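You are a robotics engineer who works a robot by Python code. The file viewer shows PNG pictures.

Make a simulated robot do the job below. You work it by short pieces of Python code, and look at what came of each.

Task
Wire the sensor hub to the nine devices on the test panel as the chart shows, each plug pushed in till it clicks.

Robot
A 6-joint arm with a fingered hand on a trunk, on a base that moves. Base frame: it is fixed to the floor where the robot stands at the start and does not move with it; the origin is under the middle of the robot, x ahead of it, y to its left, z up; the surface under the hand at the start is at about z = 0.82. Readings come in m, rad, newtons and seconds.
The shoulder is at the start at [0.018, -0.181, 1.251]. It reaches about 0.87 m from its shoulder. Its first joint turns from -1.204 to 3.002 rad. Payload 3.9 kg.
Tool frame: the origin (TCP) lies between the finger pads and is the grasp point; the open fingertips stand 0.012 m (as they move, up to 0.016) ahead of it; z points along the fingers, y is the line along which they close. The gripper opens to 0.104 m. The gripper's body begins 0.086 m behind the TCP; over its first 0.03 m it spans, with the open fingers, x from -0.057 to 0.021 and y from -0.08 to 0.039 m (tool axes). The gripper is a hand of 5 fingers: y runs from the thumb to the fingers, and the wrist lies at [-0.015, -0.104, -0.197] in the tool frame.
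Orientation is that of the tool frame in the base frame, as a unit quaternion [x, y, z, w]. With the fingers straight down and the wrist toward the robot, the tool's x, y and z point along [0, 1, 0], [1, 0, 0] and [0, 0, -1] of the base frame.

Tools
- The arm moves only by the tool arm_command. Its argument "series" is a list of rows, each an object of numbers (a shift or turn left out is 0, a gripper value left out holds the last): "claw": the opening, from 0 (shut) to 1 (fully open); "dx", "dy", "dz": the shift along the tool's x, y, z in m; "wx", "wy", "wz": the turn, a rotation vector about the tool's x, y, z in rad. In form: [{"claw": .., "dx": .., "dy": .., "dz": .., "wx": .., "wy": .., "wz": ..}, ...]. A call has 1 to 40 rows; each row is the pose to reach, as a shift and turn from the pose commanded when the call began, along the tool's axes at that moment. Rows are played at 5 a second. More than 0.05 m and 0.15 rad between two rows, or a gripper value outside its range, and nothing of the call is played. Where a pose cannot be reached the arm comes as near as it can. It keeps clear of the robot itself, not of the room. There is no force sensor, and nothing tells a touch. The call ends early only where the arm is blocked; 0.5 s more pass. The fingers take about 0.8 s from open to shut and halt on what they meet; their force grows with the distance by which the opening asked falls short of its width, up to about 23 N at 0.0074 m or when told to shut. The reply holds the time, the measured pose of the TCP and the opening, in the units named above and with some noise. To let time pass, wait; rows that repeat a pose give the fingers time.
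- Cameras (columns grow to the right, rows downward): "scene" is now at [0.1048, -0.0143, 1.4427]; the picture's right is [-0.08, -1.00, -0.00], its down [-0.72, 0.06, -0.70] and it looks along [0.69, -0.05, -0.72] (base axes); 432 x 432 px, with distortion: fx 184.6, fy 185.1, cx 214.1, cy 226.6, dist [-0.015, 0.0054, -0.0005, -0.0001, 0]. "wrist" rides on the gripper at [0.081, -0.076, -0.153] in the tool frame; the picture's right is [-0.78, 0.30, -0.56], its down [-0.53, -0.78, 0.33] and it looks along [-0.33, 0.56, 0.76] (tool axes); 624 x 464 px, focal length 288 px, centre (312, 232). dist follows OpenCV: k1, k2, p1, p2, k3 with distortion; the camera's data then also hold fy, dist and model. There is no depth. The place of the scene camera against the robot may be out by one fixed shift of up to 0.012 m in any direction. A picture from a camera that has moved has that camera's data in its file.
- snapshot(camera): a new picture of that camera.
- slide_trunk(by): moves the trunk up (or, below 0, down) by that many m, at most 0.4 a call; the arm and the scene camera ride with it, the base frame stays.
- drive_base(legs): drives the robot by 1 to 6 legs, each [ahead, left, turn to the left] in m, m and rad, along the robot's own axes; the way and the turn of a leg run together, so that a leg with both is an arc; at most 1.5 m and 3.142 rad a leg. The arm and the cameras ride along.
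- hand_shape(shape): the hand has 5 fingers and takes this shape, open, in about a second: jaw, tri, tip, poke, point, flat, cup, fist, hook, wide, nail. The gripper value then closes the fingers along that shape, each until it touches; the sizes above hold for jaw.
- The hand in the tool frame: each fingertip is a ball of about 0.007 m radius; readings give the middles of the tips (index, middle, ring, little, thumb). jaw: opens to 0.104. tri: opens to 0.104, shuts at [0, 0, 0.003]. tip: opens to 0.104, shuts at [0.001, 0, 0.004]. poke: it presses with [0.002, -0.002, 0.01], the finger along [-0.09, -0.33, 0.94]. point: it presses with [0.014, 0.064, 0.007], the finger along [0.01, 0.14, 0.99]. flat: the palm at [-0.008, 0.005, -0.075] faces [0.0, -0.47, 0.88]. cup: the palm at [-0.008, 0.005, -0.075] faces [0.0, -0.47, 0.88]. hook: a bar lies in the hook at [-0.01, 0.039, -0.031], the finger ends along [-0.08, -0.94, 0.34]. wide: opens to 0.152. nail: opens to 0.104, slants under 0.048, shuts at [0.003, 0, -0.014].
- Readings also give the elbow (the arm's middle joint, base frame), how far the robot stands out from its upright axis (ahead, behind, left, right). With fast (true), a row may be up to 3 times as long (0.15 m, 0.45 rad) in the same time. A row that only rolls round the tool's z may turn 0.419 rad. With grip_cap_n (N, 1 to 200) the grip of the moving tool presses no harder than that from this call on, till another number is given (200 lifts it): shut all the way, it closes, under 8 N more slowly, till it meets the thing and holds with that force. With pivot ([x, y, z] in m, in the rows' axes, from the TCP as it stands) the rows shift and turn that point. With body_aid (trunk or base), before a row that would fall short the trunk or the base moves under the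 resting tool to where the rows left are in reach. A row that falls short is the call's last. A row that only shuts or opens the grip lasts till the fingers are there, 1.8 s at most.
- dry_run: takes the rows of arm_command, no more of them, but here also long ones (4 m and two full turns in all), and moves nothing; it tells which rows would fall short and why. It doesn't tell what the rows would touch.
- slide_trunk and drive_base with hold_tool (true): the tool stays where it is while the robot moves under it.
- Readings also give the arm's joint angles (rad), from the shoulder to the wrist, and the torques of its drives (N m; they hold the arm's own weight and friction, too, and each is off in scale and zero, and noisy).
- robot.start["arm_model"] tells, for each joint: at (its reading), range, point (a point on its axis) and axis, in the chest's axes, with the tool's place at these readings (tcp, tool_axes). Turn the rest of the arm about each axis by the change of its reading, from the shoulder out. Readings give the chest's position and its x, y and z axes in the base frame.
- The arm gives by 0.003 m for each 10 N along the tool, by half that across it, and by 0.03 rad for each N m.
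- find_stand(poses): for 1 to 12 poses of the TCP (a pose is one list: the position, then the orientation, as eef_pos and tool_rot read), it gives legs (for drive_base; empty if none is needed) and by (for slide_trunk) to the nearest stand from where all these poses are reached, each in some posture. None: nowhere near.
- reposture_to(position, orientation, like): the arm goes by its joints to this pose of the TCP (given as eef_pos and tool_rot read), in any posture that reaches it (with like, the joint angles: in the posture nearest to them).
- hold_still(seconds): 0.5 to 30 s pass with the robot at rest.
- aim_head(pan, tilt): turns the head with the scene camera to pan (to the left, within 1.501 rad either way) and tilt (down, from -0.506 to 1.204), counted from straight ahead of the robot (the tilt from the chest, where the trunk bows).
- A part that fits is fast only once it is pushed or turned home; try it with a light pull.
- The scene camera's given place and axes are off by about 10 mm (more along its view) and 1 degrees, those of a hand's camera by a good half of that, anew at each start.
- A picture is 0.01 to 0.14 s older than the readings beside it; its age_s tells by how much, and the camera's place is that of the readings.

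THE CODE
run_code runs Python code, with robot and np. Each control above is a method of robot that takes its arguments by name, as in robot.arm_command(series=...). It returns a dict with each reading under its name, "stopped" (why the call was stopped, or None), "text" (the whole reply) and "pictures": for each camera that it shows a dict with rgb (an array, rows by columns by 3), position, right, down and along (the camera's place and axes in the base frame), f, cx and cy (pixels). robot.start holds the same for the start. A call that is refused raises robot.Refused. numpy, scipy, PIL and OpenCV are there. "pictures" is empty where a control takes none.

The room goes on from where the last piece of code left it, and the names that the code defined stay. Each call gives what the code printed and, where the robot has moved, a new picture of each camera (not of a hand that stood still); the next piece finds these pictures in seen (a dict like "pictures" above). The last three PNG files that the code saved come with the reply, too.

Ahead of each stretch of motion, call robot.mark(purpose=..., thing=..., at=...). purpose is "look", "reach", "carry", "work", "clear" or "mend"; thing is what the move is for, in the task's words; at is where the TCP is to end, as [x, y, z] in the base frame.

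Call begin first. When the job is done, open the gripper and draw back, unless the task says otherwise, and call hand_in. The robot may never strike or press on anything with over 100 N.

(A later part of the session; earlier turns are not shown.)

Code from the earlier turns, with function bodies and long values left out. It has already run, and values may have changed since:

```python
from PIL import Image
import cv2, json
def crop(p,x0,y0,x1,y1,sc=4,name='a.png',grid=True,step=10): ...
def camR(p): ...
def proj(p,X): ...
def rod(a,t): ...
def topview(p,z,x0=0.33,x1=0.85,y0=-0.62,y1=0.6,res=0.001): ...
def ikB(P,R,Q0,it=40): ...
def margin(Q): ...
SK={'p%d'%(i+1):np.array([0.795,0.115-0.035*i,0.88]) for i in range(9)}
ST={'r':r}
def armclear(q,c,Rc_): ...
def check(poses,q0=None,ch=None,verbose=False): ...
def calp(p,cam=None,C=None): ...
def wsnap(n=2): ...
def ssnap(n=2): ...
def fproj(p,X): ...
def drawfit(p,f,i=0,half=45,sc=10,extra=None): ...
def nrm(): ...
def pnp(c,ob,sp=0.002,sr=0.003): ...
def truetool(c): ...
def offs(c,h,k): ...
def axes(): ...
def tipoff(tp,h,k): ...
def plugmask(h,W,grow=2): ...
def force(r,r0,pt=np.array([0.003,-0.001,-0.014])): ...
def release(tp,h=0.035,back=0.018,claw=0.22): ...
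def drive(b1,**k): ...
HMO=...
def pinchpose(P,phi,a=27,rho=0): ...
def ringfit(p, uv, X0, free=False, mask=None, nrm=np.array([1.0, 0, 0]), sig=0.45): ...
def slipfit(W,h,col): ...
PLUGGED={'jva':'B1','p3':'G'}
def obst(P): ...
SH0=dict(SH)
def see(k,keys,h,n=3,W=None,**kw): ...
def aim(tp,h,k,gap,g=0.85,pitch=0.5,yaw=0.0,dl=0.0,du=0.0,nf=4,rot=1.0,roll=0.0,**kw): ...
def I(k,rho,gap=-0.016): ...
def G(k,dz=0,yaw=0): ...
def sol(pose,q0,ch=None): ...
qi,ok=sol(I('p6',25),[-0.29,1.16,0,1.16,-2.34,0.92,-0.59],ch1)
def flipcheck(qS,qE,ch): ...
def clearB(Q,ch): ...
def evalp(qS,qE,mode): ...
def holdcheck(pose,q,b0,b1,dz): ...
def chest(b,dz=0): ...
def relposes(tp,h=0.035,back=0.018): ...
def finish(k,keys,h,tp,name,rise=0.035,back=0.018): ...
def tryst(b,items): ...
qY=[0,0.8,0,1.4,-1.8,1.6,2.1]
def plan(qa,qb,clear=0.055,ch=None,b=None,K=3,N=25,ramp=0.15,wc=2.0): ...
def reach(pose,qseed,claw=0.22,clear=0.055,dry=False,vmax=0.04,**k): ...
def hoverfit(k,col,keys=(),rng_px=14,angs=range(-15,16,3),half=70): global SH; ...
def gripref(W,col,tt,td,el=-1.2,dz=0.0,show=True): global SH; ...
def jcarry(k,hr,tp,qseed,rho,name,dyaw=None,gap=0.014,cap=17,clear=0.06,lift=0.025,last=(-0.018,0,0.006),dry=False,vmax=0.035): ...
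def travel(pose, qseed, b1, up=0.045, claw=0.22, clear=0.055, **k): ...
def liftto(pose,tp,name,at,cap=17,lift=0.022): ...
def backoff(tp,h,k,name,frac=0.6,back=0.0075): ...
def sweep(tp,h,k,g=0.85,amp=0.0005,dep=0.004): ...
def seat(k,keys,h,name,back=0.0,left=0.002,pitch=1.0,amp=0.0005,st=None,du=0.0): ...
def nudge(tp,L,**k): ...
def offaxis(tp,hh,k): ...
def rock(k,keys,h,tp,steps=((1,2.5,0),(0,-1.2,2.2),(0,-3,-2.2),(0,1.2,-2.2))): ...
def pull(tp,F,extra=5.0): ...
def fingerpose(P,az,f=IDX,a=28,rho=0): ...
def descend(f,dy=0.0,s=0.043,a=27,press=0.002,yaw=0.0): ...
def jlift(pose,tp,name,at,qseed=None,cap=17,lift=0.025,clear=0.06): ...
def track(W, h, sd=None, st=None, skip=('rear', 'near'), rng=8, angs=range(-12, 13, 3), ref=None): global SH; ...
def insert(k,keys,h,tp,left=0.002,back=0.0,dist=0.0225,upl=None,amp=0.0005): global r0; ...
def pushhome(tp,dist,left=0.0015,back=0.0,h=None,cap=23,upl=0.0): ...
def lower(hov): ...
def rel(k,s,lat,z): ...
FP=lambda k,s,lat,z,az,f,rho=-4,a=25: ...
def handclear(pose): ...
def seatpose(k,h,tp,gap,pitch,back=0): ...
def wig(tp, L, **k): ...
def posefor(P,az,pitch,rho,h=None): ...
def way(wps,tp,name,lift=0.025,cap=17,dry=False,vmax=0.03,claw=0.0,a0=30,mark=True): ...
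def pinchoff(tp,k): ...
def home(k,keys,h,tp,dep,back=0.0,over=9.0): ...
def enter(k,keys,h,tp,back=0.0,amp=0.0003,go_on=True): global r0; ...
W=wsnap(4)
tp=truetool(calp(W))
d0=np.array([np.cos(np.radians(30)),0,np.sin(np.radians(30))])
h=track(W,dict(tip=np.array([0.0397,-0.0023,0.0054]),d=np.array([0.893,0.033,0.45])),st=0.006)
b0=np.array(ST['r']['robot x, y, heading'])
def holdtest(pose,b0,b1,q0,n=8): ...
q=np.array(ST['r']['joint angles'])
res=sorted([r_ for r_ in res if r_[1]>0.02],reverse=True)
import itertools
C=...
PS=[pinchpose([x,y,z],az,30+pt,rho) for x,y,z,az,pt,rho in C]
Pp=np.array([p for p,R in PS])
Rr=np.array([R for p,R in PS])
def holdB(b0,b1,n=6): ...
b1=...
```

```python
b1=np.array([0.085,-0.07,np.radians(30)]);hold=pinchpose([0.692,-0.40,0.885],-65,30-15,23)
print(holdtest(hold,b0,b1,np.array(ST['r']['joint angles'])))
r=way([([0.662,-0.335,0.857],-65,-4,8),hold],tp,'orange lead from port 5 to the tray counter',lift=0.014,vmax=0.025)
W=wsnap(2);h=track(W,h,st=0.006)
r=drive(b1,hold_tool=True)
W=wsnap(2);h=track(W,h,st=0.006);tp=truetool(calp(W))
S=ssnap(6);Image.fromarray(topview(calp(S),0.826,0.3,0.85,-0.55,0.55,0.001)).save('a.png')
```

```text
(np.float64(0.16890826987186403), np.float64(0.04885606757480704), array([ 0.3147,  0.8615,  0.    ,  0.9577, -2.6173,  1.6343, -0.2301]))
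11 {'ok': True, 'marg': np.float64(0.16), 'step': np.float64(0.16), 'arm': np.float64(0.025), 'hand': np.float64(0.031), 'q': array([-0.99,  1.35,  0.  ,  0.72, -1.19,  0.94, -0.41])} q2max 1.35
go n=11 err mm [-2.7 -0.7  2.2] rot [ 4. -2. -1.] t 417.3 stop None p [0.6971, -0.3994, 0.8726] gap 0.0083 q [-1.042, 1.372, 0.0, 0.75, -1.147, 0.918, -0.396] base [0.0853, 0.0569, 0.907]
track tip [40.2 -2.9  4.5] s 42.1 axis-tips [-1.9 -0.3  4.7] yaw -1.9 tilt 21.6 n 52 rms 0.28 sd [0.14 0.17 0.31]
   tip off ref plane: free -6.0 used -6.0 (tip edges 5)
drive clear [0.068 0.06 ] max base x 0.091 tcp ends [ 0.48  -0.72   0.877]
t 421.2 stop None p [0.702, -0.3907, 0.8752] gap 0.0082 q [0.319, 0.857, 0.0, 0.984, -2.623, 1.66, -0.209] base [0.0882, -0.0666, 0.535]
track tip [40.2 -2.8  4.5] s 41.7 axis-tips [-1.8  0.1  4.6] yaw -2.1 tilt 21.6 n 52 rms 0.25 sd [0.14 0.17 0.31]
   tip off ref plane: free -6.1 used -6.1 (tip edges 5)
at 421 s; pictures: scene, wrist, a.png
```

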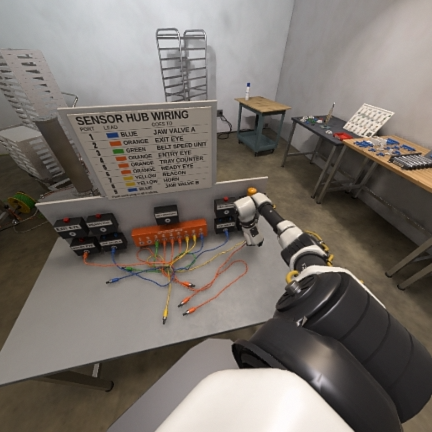

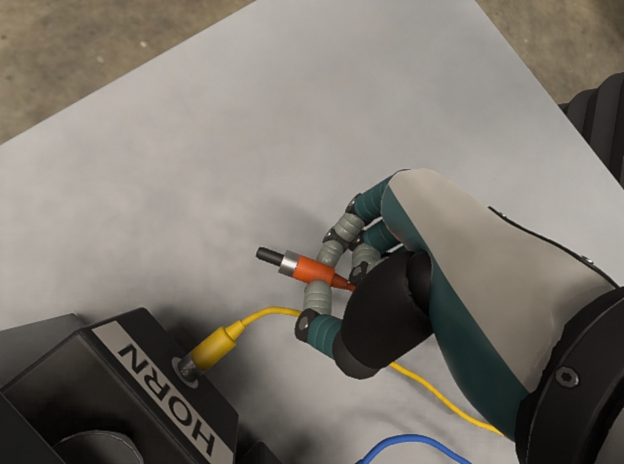

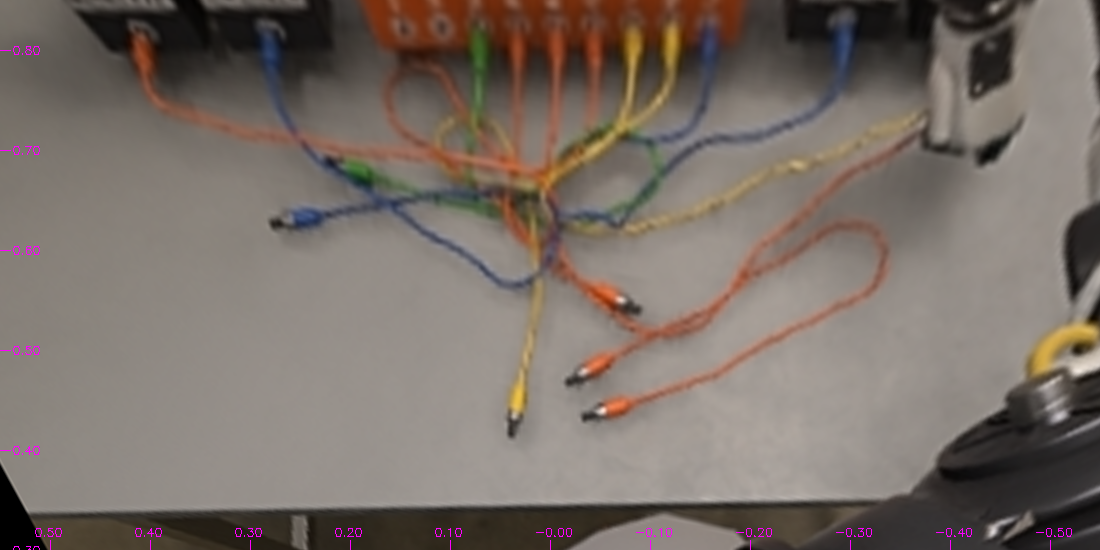

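```python
KEYS=['tray','beacon']
hp=jcarry('tray',h,tp,qi,30,'orange lead from port 5 to the tray counter',lift=0,dyaw=-1,gap=0.016,clear=0.045,last=(-0.016,-0.004,-0.004))
W,c,h,tp=see('tray',KEYS,hp,st=0.004)
S=ssnap(4);Image.fromarray(topview(calp(S),0.826,0.3,0.85,-0.55,0.55,0.001)).save('b.png')
```

```text
plan: short 0.000 len 0.15 z 0.879..0.973
11 {'ok': True, 'marg': np.float64(0.35), 'step': np.float64(0.13), 'arm': np.float64(0.055), 'hand': np.float64(0.044), 'q': array([ 0.19,  1.01,  0.  ,  1.42, -2.41,  1.46, -0.95])}
go n=11 err mm [ 1.7 -1.3 -2. ] rot [-5. -0. -0.] t 424.7 stop None p [0.737, -0.2775, 0.9788] gap 0.0082 q [0.183, 1.014, 0.0, 1.447, -2.409, 1.475, -0.935] base [0.0883, -0.0665, 0.535]
[0.0036, 0.0099, -0.0142] [0.003, -0.0127, -0.0167]
track tip [41.2 -3.4  2.7] s 41.7 axis-tips [-1.7  0.3  5.1] yaw -3.2 tilt 18.3 n 48 rms 0.32 sd [0.19 0.23 0.41]
   tip off ref plane: free -8.2 used -8.1 (tip edges 5)
NO RINGS
rings {'tray': 0.0} e [-0.1  0.1 -0.  -0.  -0.  -0. ] sd z 1.9
tip vs tray: gap 15.9 left -1.5 up 3.2 | axis yaw 0.4 pitch 4.5
at 425 s; pictures: scene, wrist, a.png, b.png
```

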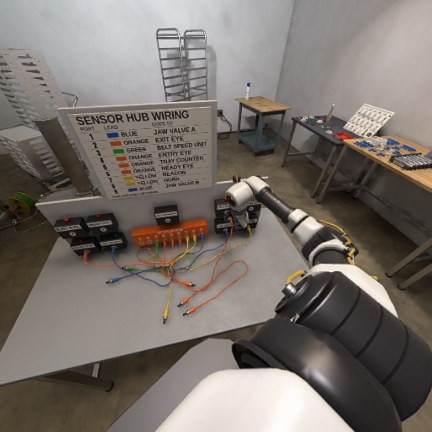

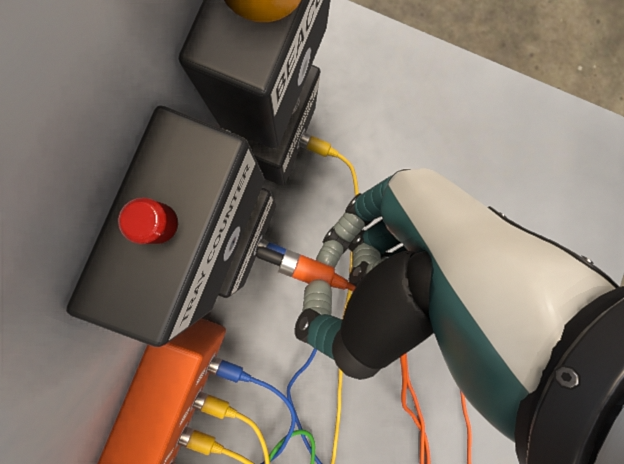

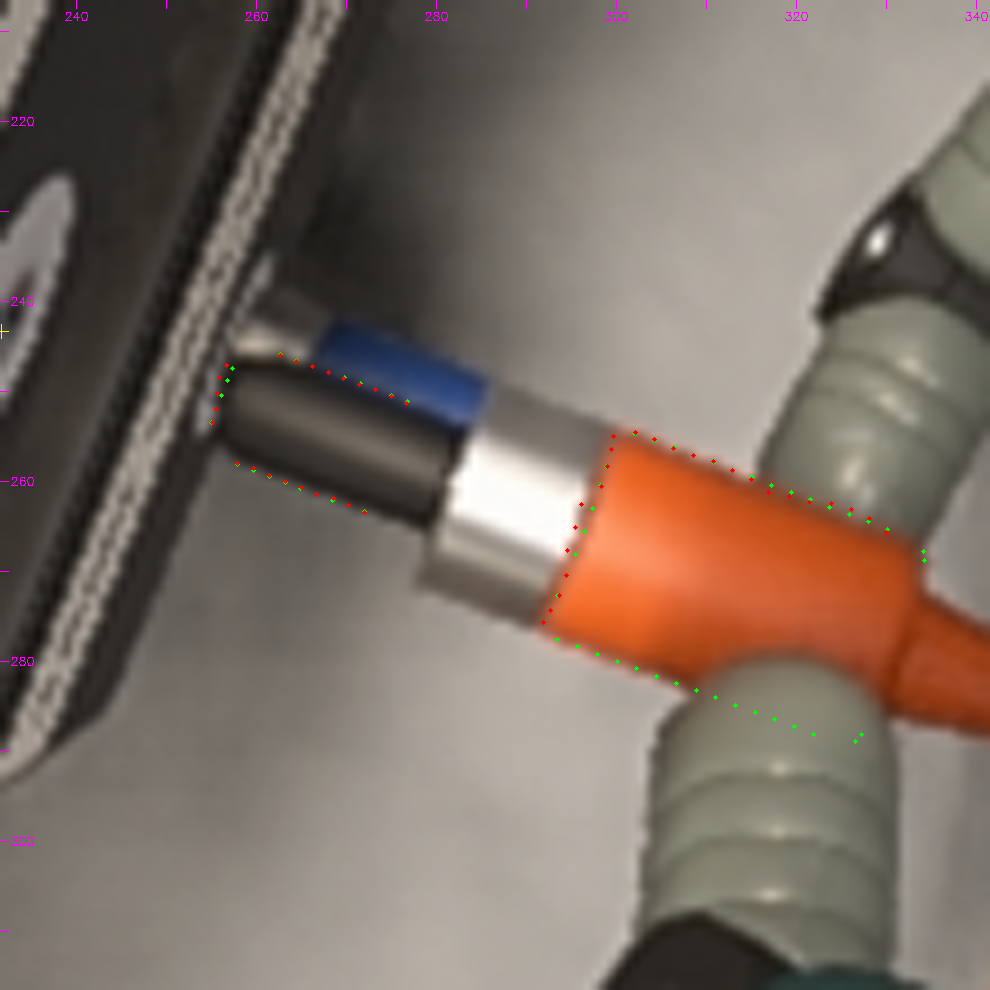

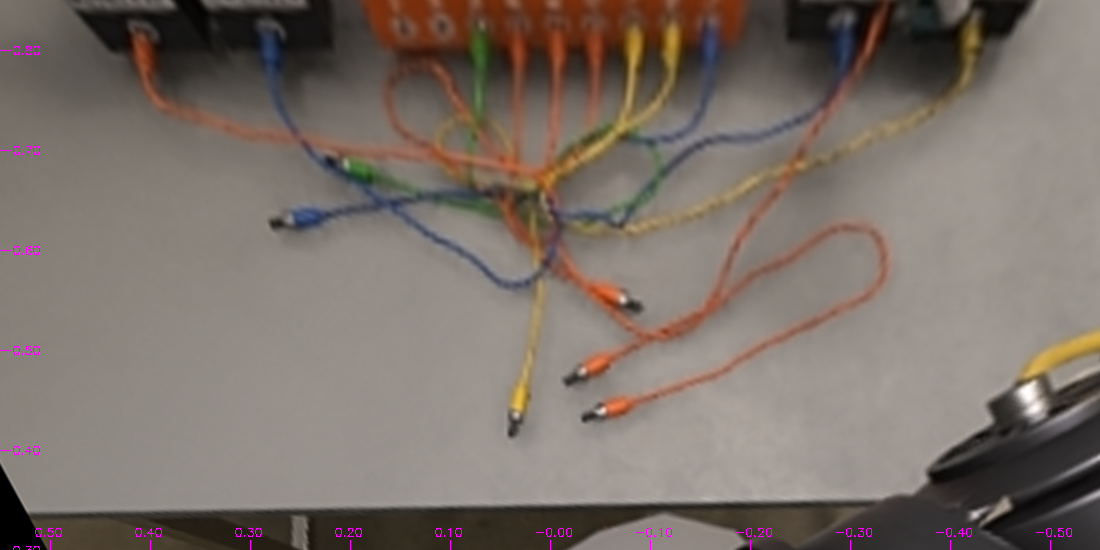

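```python
W=wsnap(4);c0=calp(W)
for k in('tray','beacon'):
    uv=fproj(c0,SK[k][None])[0];g=ringfit(c0,uv,SK[k],nrm=nrm());print(k,uv,None if g is None else {a:(np.round(v,2) if np.size(v)<5 else '') for a,v in g.items()})
crop(W,270,40,340,110,14,'a.png')
```

```text
tray [231.3628 243.4195] {'uv': array([231.58, 243.18]), 'x': array([-0.16, -0.33]), 'rms': np.float64(9.93), 'con': np.float64(73.75), 'n': np.int64(366)}
beacon [303.3026  67.8652] {'uv': array([303.8 ,  66.82]), 'x': array([-0.88, -0.18]), 'rms': np.float64(9.36), 'con': np.float64(48.73), 'n': np.int64(327)}
at 425 s; pictures: a.png
```

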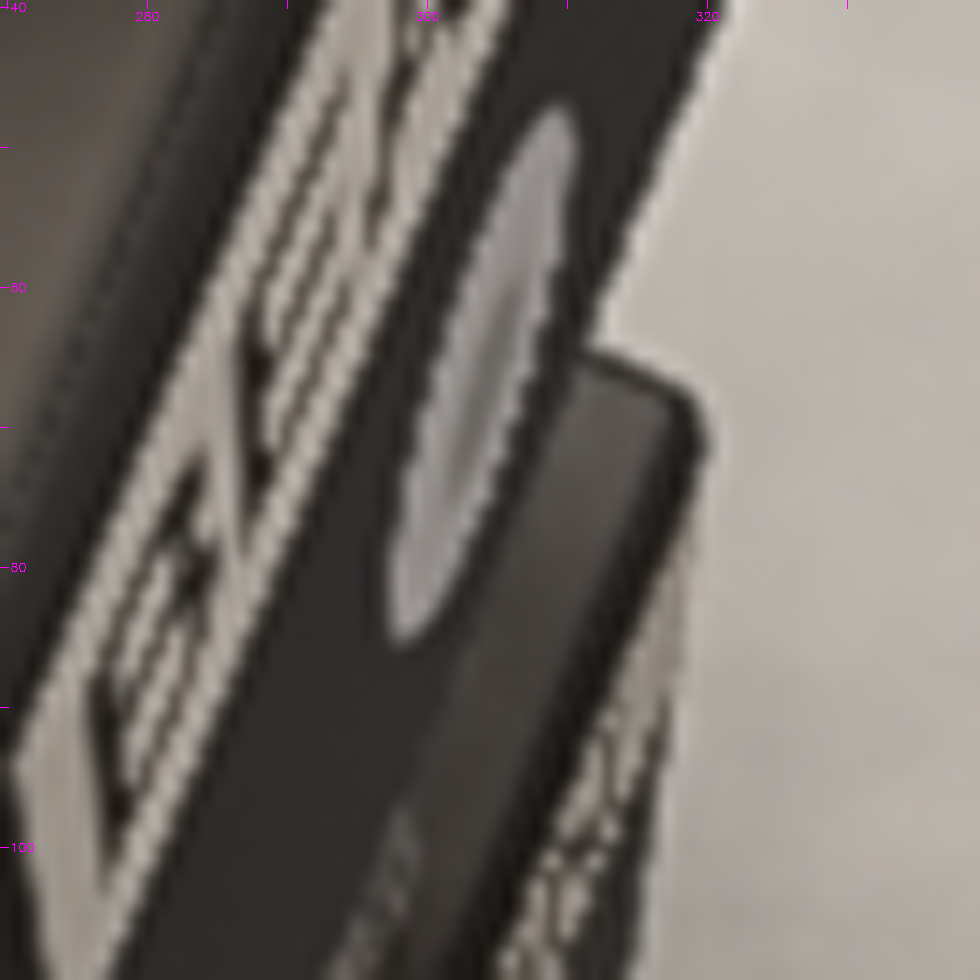

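```python
def locate3(W,keys,h=None,verbose=True):
    m=plugmask(h,W,1) if h is not None else HMO;c0=calp(W);c=c0;ob={}
    for rep in range(2):
        ob={}
        for k in keys:
            X=(SK[k]-c['position'])@camR(c);uv=fproj(c,SK[k][None])[0]
            if X[2]<0.03 or not(8<uv[0]<616 and 8<uv[1]<456) or k in PLUGGED: continue
            g=ringfit(c,uv,SK[k],nrm=nrm(),mask=m)
            if g is not None: g=ringfit(c,g['uv'],SK[k],nrm=nrm(),mask=m)
            if g is not None and g['con']>15 and g['rms']<0.25*g['con']+3 and np.linalg.norm(g['uv']-uv)<6: ob[k]=g['uv']
        if not ob: print('NO RINGS');c=dict(c0);c['ob']={};return c
        c,s=pnp(c0,ob)
    res=(s.fun[:2*len(ob)]*0.12).reshape(-1,2);c['ob']=ob;c['cov']=np.linalg.inv(s.jac.T@s.jac)
    if verbose: print('rings',{k:round(float(np.linalg.norm(x)),2) for k,x in zip(ob,res)},'e',(s.x*1e3).round(1),'sd z %.1f'%(np.sqrt(c['cov'][2,2])*1e3))
    return c
def see3(k,keys,h,n=4,W=None,**kw):
    W=W or wsnap(n);hh=track(W,h,**kw);c=locate3(W,keys,hh);tp=offs(c,hh,k)
    Image.fromarray(drawfit(hh['cW'],hh,0,55,9,extra=[proj(c,SK[k])])).save('a.png');return W,c,hh,tp
W,c,h,tp=see3('tray',KEYS,h,st=0.004)
robot.mark(purpose='work',thing='orange plug into the tray counter',at=(seatpose('tray',h,tp,-0.016,0,2)[0]).tolist())
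print(handclear(seatpose('tray',h,tp,-0.018,0,3)))
aim(tp,h,'tray',0.004,g=0.9,pitch=2.5,nf=3)
W,c,h,tp=see3('tray',KEYS,h,st=0.004,rng=5,angs=range(-6,7,3))
```

```text
track tip [41.1 -3.4  2.9] s 41.7 axis-tips [-1.7  0.3  5. ] yaw -3.0 tilt 18.6 n 48 rms 0.28 sd [0.19 0.22 0.4 ]
   tip off ref plane: free -8.0 used -7.9 (tip edges 5)
rings {'tray': 0.0, 'beacon': 0.0} e [-0.3  0.1  0.8 -0.3 -0.1  0.1] sd z 0.3
tip vs tray: gap 15.7 left -1.4 up 2.2 | axis yaw 0.4 pitch 4.1
[0.013 0.073 0.033 0.025 0.07  0.024 0.027 0.027]
min hand clear 0.034 seated 0.01
go n=4 err mm [-0.2 -2.2 -1.3] rot [ 3.  1. -7.] t 425.7 stop None p [0.7494, -0.2763, 0.9768] gap 0.0082 q [0.269, 0.96, 0.0, 1.368, -2.457, 1.524, -0.998] base [0.0883, -0.0665, 0.535]
  tips [0.0036, 0.0099, -0.0142] [0.003, -0.0127, -0.0167]
track tip [40.9 -3.   3.3] s 41.7 axis-tips [-1.7  0.3  5. ] yaw -2.5 tilt 19.2 n 48 rms 0.34 sd [0.16 0.2  0.37]
   tip off ref plane: free -7.5 used -7.5 (tip edges 5)
rings {'tray': 0.0} e [ 0.3 -1.4  0.1  0.5  0.1  0.1] sd z 2.0
tip vs tray: gap 3.3 left -0.9 up -1.9 | axis yaw -0.3 pitch 1.5
at 426 s; pictures: scene, wrist, a.png
```

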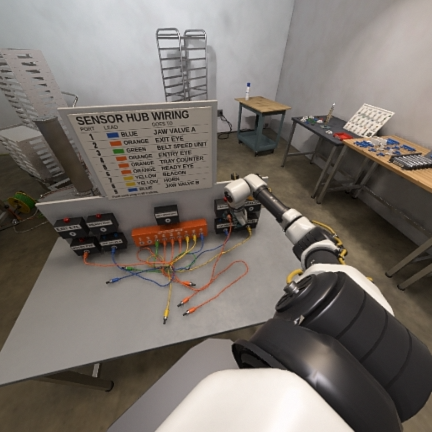

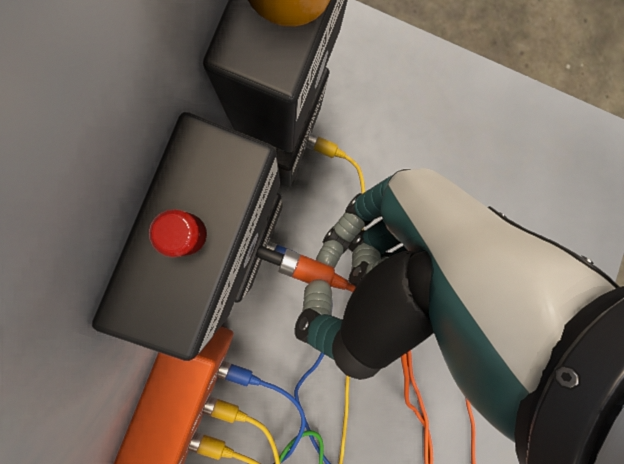

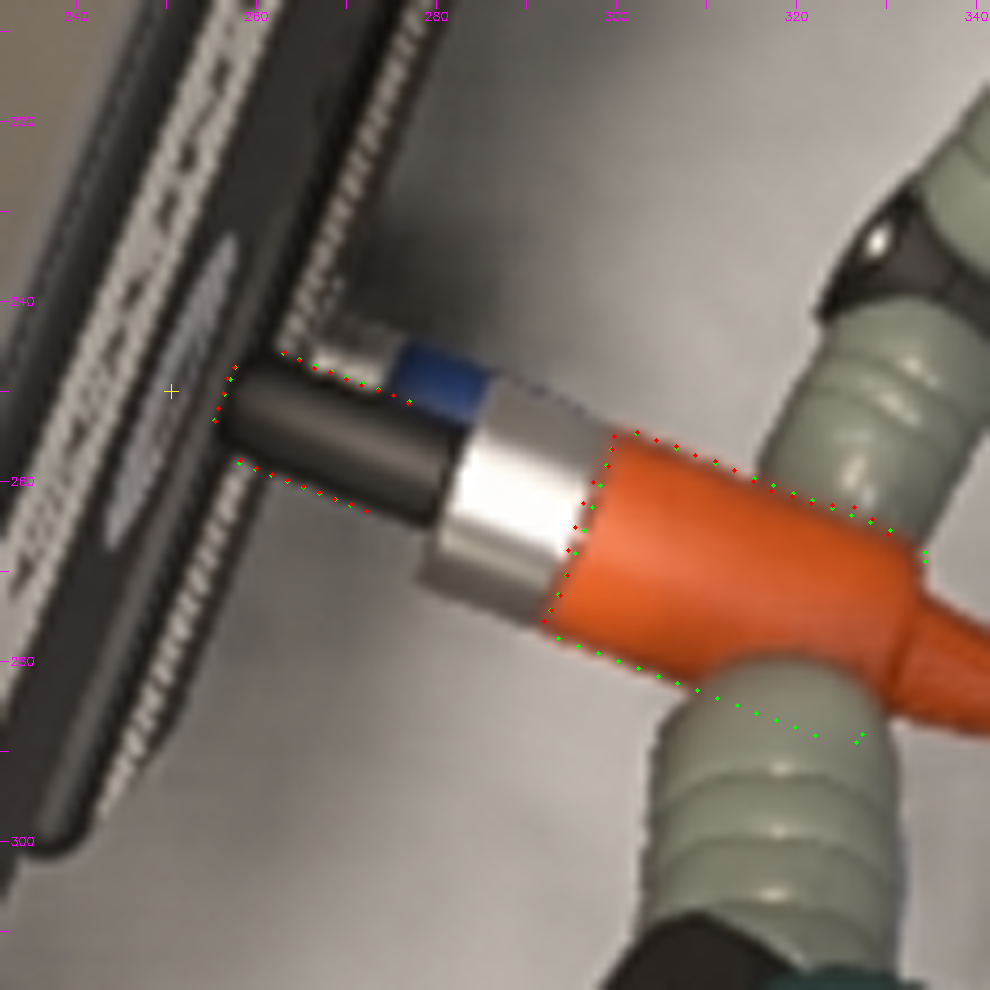

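```python
W=wsnap(8); c0=calp(W)
ob={}
for k in('tray','beacon'):
    uv=fproj(c0,SK[k][None])[0];g=ringfit(c0,uv,SK[k],nrm=nrm(),mask=plugmask(h,W,1));print(k,uv,None if g is None else {a:(np.round(v,2) if np.size(v)<5 else '') for a,v in g.items()})
    if g: ob[k]=g['uv']
hh=track(W,h,st=0.004,rng=3,angs=range(-3,4,3))
if len(ob)==2:
    c,s=pnp(c0,ob);print((s.x*1e3).round(1));offs(c,hh,'tray')
offs(c0,hh,'tray')
im=crop(W,290,45,350,105,16,None);u=fproj(c0,SK['beacon'][None])[0]
n,e1,up=axes()
for a in np.arange(0,6.28,0.3):
    q_=fproj(c0,(SK['beacon']+0.011*(np.cos(a)*e1+np.sin(a)*up))[None])[0];cv2.circle(im,tuple(((q_-[290,45]+0.5)*16).astype(int).tolist()),2,(255,255,0),-1)
Image.fromarray(im).save('b.png')
```

```text
tray [251.0726 247.3394] {'uv': array([250.51, 249.86]), 'x': array([ 1.65, -2.16]), 'rms': np.float64(8.18), 'con': np.float64(73.98), 'n': np.int64(226)}
beacon [321.7578  67.0072] {'uv': array([320.93,  69.62]), 'x': array([ 1.13, -1.03]), 'rms': np.float64(7.87), 'con': np.float64(-2.0), 'n': np.int64(218)}
track tip [40.9 -3.   3.2] s 41.7 axis-tips [-1.7  0.3  5. ] yaw -2.6 tilt 19.2 n 48 rms 0.35 sd [0.16 0.21 0.37]
   tip off ref plane: free -7.6 used -7.5 (tip edges 5)
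[ 0.4 -1.4 -0.2  0.4  0.2  1. ]
tip vs tray: gap 3.3 left -0.9 up -1.5 | axis yaw -0.4 pitch 1.6
tip vs tray: gap 3.5 left 0.6 up -1.8 | axis yaw -0.3 pitch 1.6
at 426 s; pictures: b.png
```

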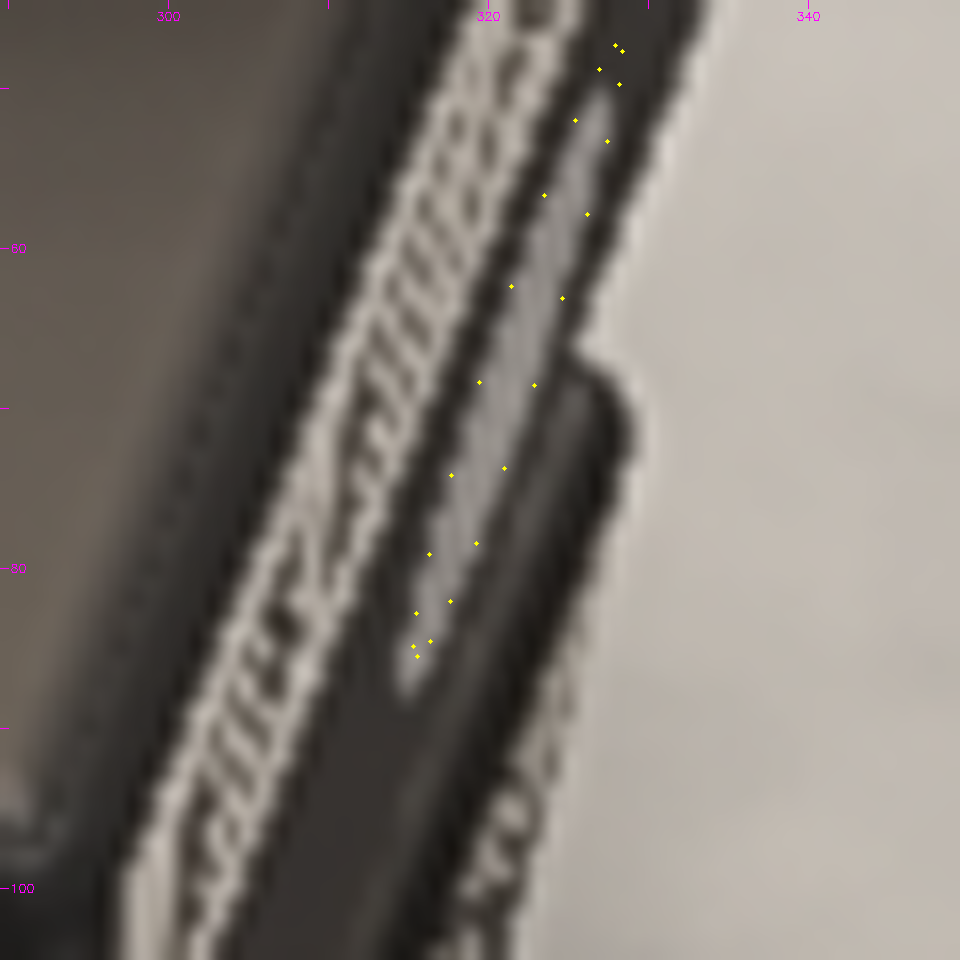

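```python
h=hh;tp=truetool(c)
def depthlook(k,keys,h,col,r0,n=2,show=True):
    W=wsnap(n);hh=slipfit(W,h,col);c=locate3(W,keys,hh,verbose=False);tp=truetool(c);o=tipoff(tp,hh,k)*1e3
    print('depth %.1f | slip %.1f yaw %.1f | tip left %.1f up %.1f | rms %.2f rings %s | F'%(-o[0],-(hh['mid']-(h['tip']-0.038*h['d']))@h['d']*1e3,np.degrees(hh['d'][1]-h['d'][1]),o[1],o[2],hh['rms'],list(c['ob'])),force(W['rd'],r0)[0])
    if show: Image.fromarray(drawfit(hh['cW'],hh,0,55,9,extra=[proj(c,SK[k])])).save('a.png')
    return W,c,hh,tp,-o[0]*1e-3
r0=ST['r']
nudge(tp,[(0.5,0.8,1.5),(1.6,0.9,1.9),(2.8,0.9,1.9),(4.0,0.9,1.9),(5.5,0.9,1.9),(7.6,0.9,2.0)])
W,c,hh,tp,dep=depthlook('tray',KEYS,h,'orange',r0);print(pinchoff(tp,'tray'))
```

```text
go n=6 err mm [ 1.1 -2.  -2.3] rot [ 1. -1. -3.] t 427.4 stop None p [0.7565, -0.276, 0.9788] gap 0.0082 q [0.304, 0.942, 0.0, 1.337, -2.48, 1.531, -1.023] base [0.0883, -0.0665, 0.535]
  tips [0.0036, 0.0099, -0.0142] [0.003, -0.0127, -0.0167]
depth 4.3 | slip -0.0 yaw 1.8 | tip left -1.3 up 1.4 | rms 0.41 rings ['tray'] | F [1.8 0.5 1.3]
[-37.9062  -0.9842   2.4299]
at 428 s; pictures: scene, wrist, a.png
```

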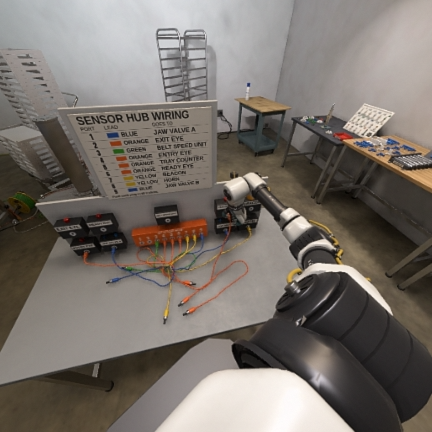

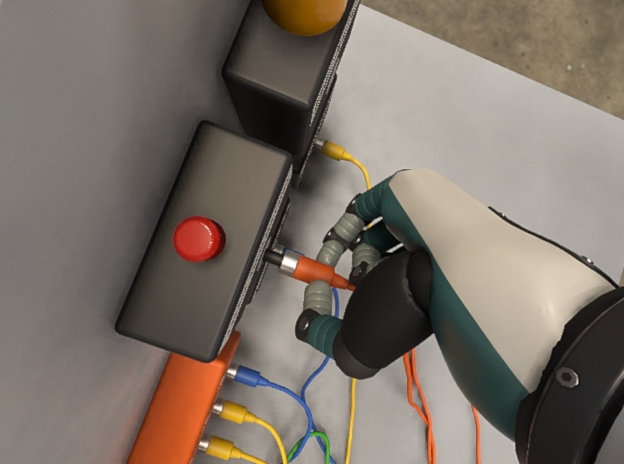

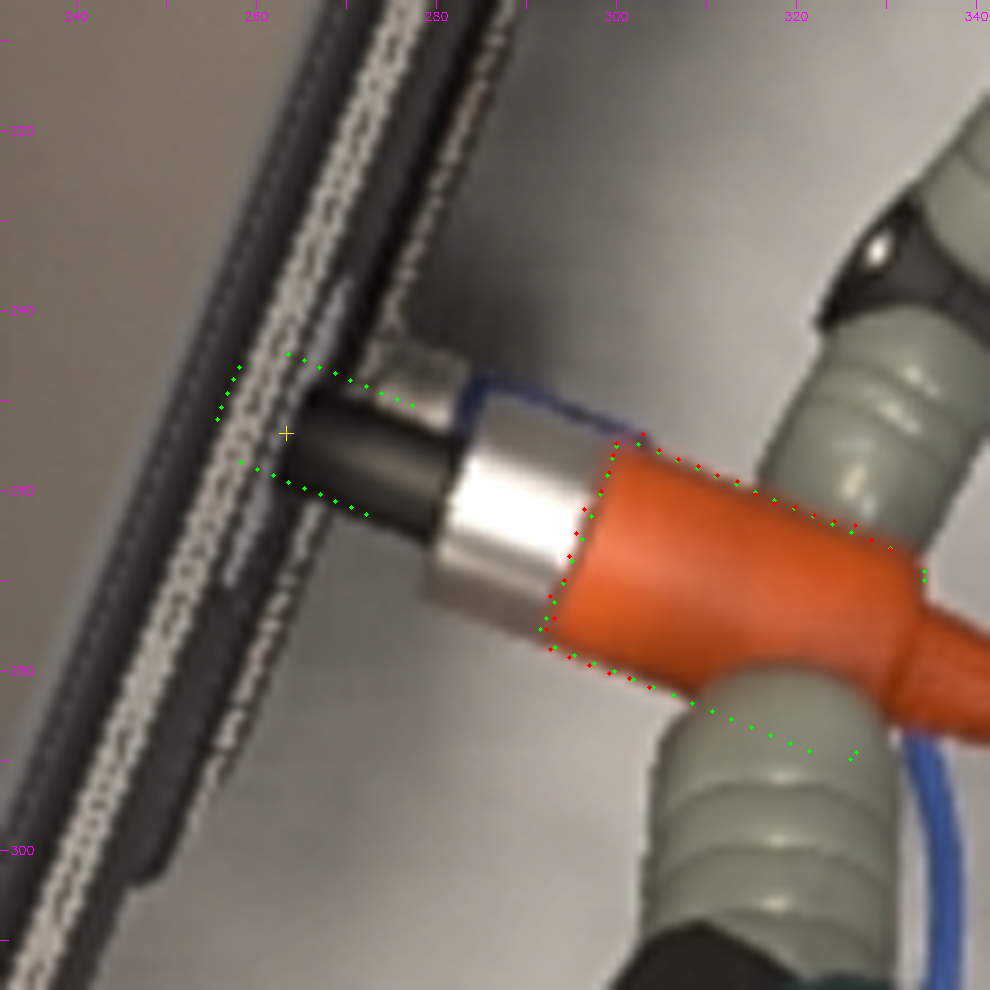

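```python
D=16-4.3+9;L=[(2,0.4,-0.3,1.5,0)]
for x in np.linspace(2.2,D,8)[1:]:
    a=np.clip((x-3)/(D-6),0,1);L.append((x,0.4+1.9*a,-0.5+1.1*a,3,0))
wig(tp,L+[L[-1]],claw=0.0,grip_cap_n=23)
h['d']=rod(np.array([0,1.,0]),np.radians(-3))@h['d'];h['tip']=h['mid']+0.038*h['d']
W,c,hh,tp,dep=depthlook('tray',KEYS,h,'orange',r0);offaxis(tp,hh,'tray')
S=ssnap(6);u=proj(calp(S),SK['tray']);crop(S,int(u[0])-30,int(u[1])-25,int(u[0])+30,int(u[1])+25,16,'b.png')
```

```text
go n=9 err mm [ 6.7 -0.4  0.9] rot [ 2.  3. -6.] t 429.6 stop None p [0.7722, -0.2756, 0.9776] gap 0.0079 q [0.344, 0.908, 0.0, 1.297, -2.539, 1.501, -1.016] base [0.0882, -0.0665, 0.535]
  tips [0.0029, 0.0102, -0.0132] [0.0023, -0.012, -0.0157]
depth 15.0 | slip 2.1 yaw 3.8 | tip left -2.3 up -1.0 | rms 0.47 rings ['tray'] | F [15.   2.7  5.3]
pinch fwd,left,up [-25.4  -0.7  -0.6] yaw -3.9
at 430 s; pictures: scene, wrist, a.png, b.png
```

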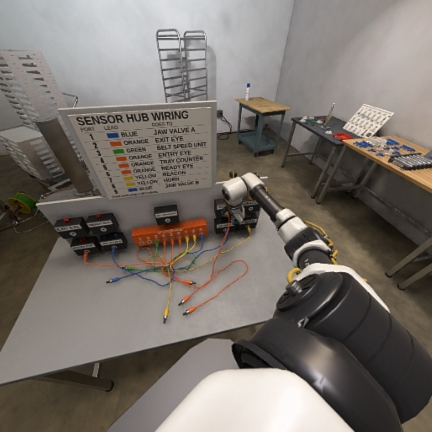

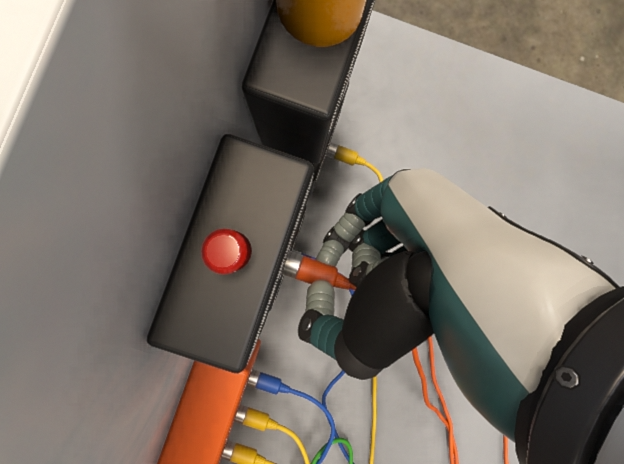

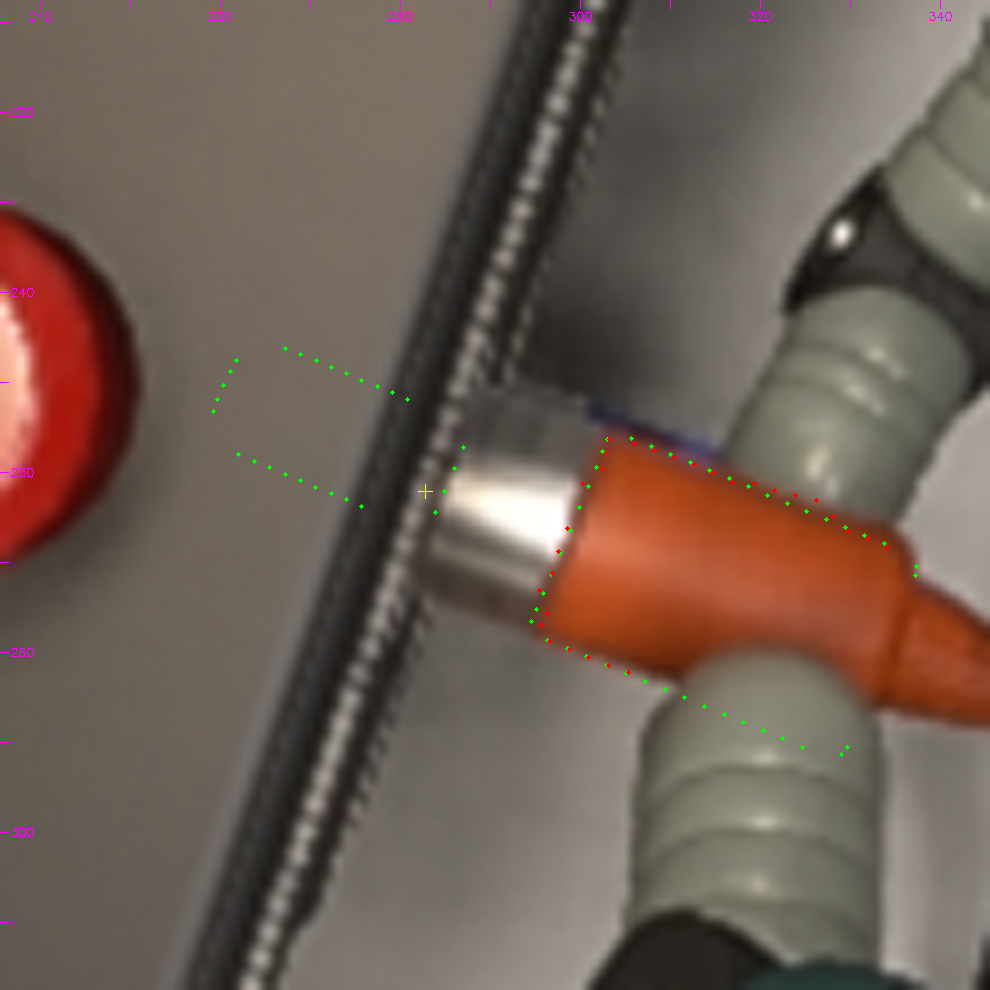

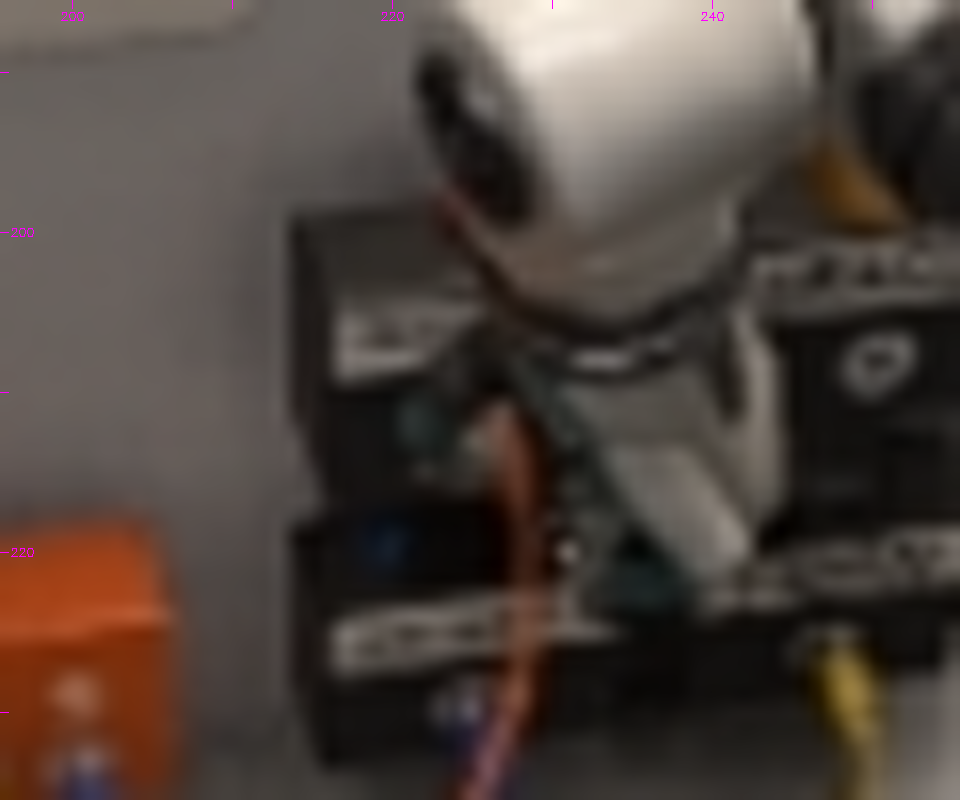

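```python
wig(tp,[(1.2,0,0,0,0),(2.2,0,0,0,0)])
W1,c,hh,tp,dep=depthlook('tray',[],h,'orange',r0);A=crop(W1,265,235,325,295,10,None)
pull(tp,force(ST['r'],r0)[0],extra=6.0)
W2,c,hh,tp,dep=depthlook('tray',[],h,'orange',r0);B=crop(W2,265,235,325,295,10,None);Image.fromarray(np.hstack([A,B])).save('b.png')
```

```text
go n=2 err mm [ 1.5 -4.7 -1.4] rot [2. 0. 0.] t 430.3 stop None p [0.7717, -0.2736, 0.9775] gap 0.0083 q [0.349, 0.902, 0.0, 1.288, -2.546, 1.499, -1.021] base [0.0882, -0.0665, 0.535]
  tips [0.0029, 0.0102, -0.0132] [0.001, -0.0122, -0.016]
NO RINGS
depth 15.6 | slip 2.4 yaw 3.6 | tip left 0.3 up -1.0 | rms 0.49 rings [] | F [19.3  3.9  2. ]
go n=3 err mm [-11.   -4.9  -3.6] rot [-2. -5. 10.] t 431.2 stop None p [0.7684, -0.273, 0.9784] gap 0.0073 q [0.307, 0.93, 0.0, 1.337, -2.517, 1.491, -0.991] base [0.0887, -0.0665, 0.537]
NO RINGS
depth 14.7 | slip 0.6 yaw -0.1 | tip left 2.8 up -0.3 | rms 0.37 rings [] | F [-6.8  2.   1.7]
at 431 s; pictures: scene, wrist, a.png, b.png
```

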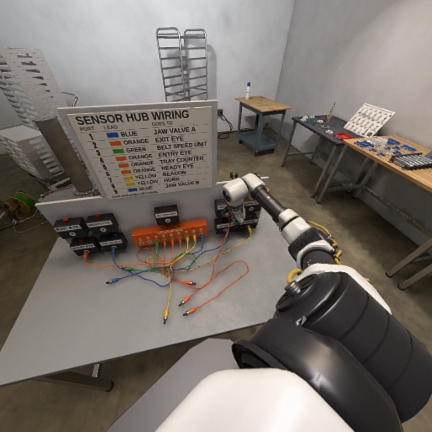

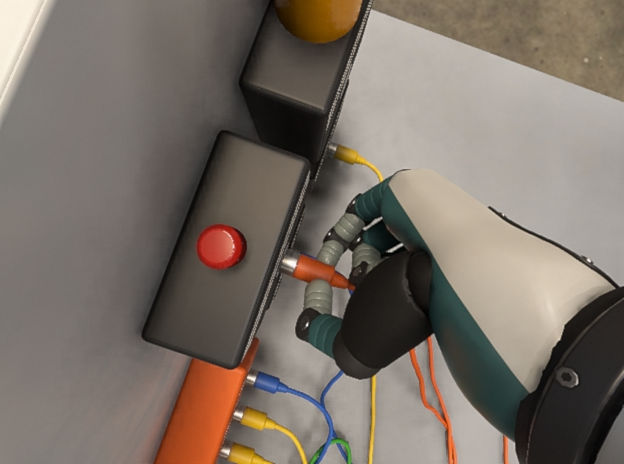

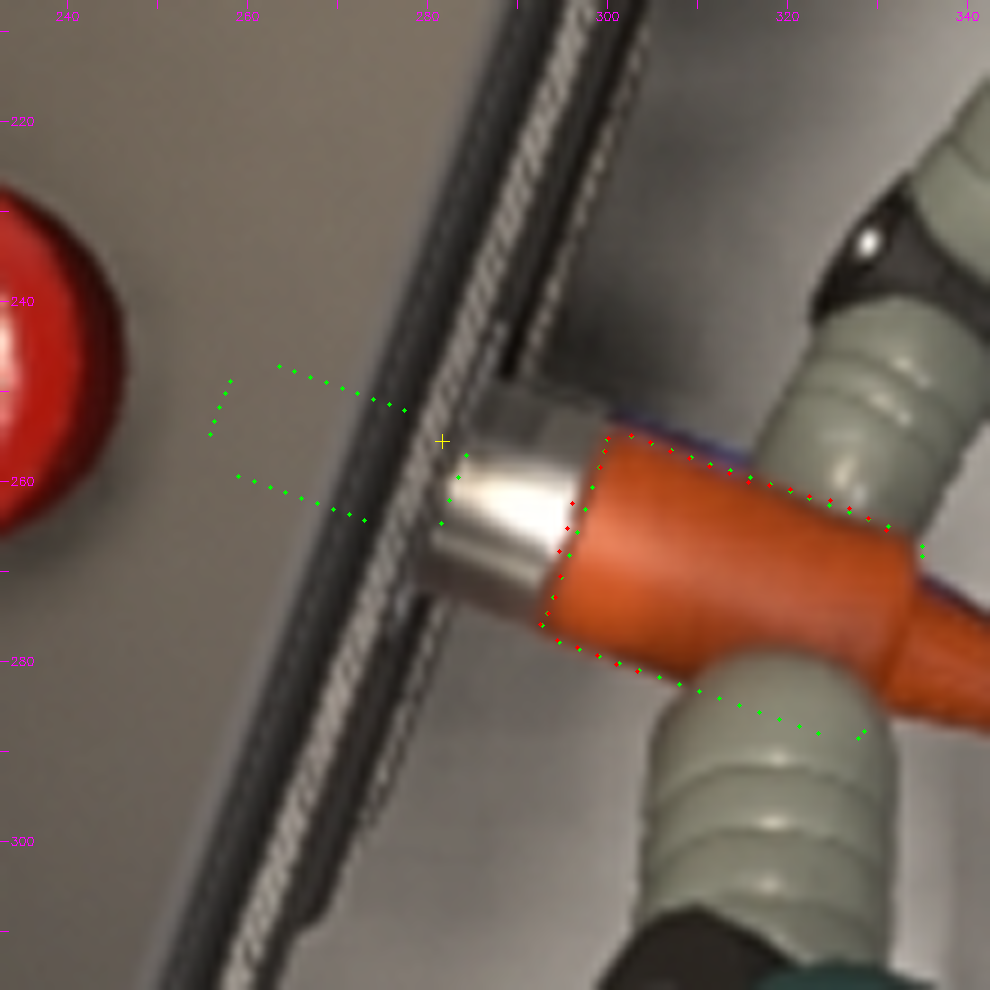

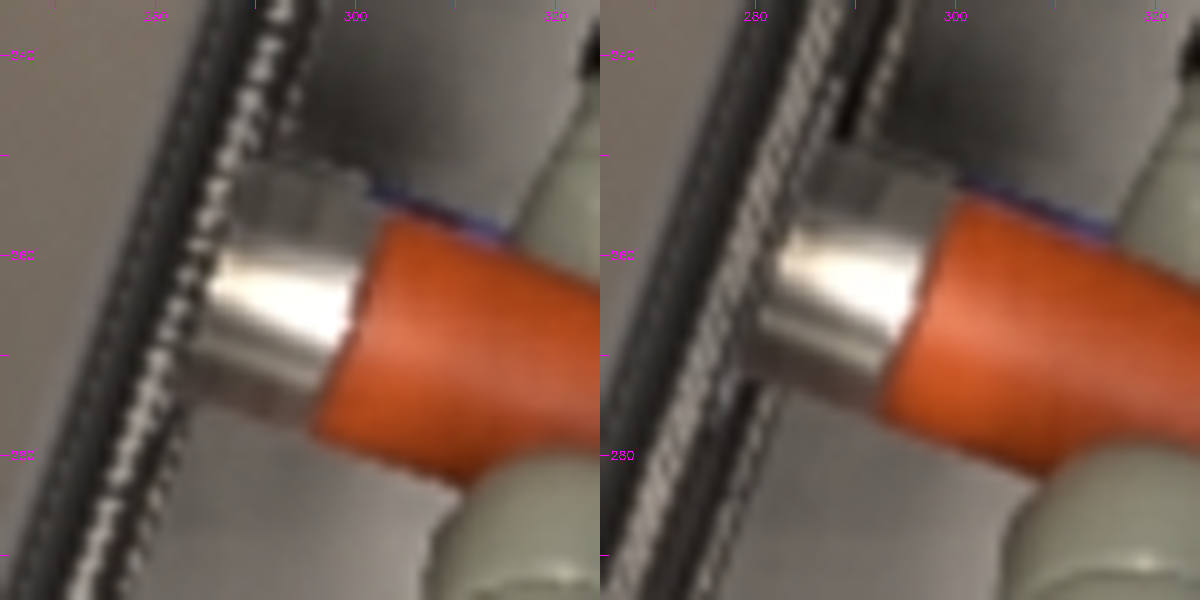

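```python
u=tp[1]@np.array([np.sin(0.47),0,-np.cos(0.47)]);print(check([(tp[0]-0.018*nrm()*x+0.033*u*x,tp[1]) for x in(0.3,0.6,1)]))
release(tp,h=0.033,back=0.018);PLUGGED['tray']='OA'
W=wsnap(3);c=locate3(W,['beacon']);tp=truetool(c);u=proj(c,SK['tray']);crop(W,int(u[0])-40,int(u[1])-35,int(u[0])+60,int(u[1])+35,10,'a.png')
S=ssnap(8);cs=calp(S);Image.fromarray(topview(cs,0.826,0.36,0.82,-0.36,0.32,0.0005)).save('b.png')
```

```text
{'ok': True, 'marg': np.float64(0.4), 'step': np.float64(0.06), 'arm': np.float64(0.083), 'hand': np.float64(0.029), 'q': array([ 0.22,  1.06,  0.  ,  1.41, -2.37,  1.48, -0.94])}
go n=5 err mm [ 2.5 -1.6 -2. ] rot [ 2. -0. -3.] t 432.9 stop None p [0.7506, -0.2902, 1.006] gap 0.0232 q [0.229, 1.054, 0.0, 1.429, -2.384, 1.504, -0.927] base [0.0883, -0.0665, 0.535]
NO RINGS
at 433 s; pictures: scene, wrist, a.png, b.png
```

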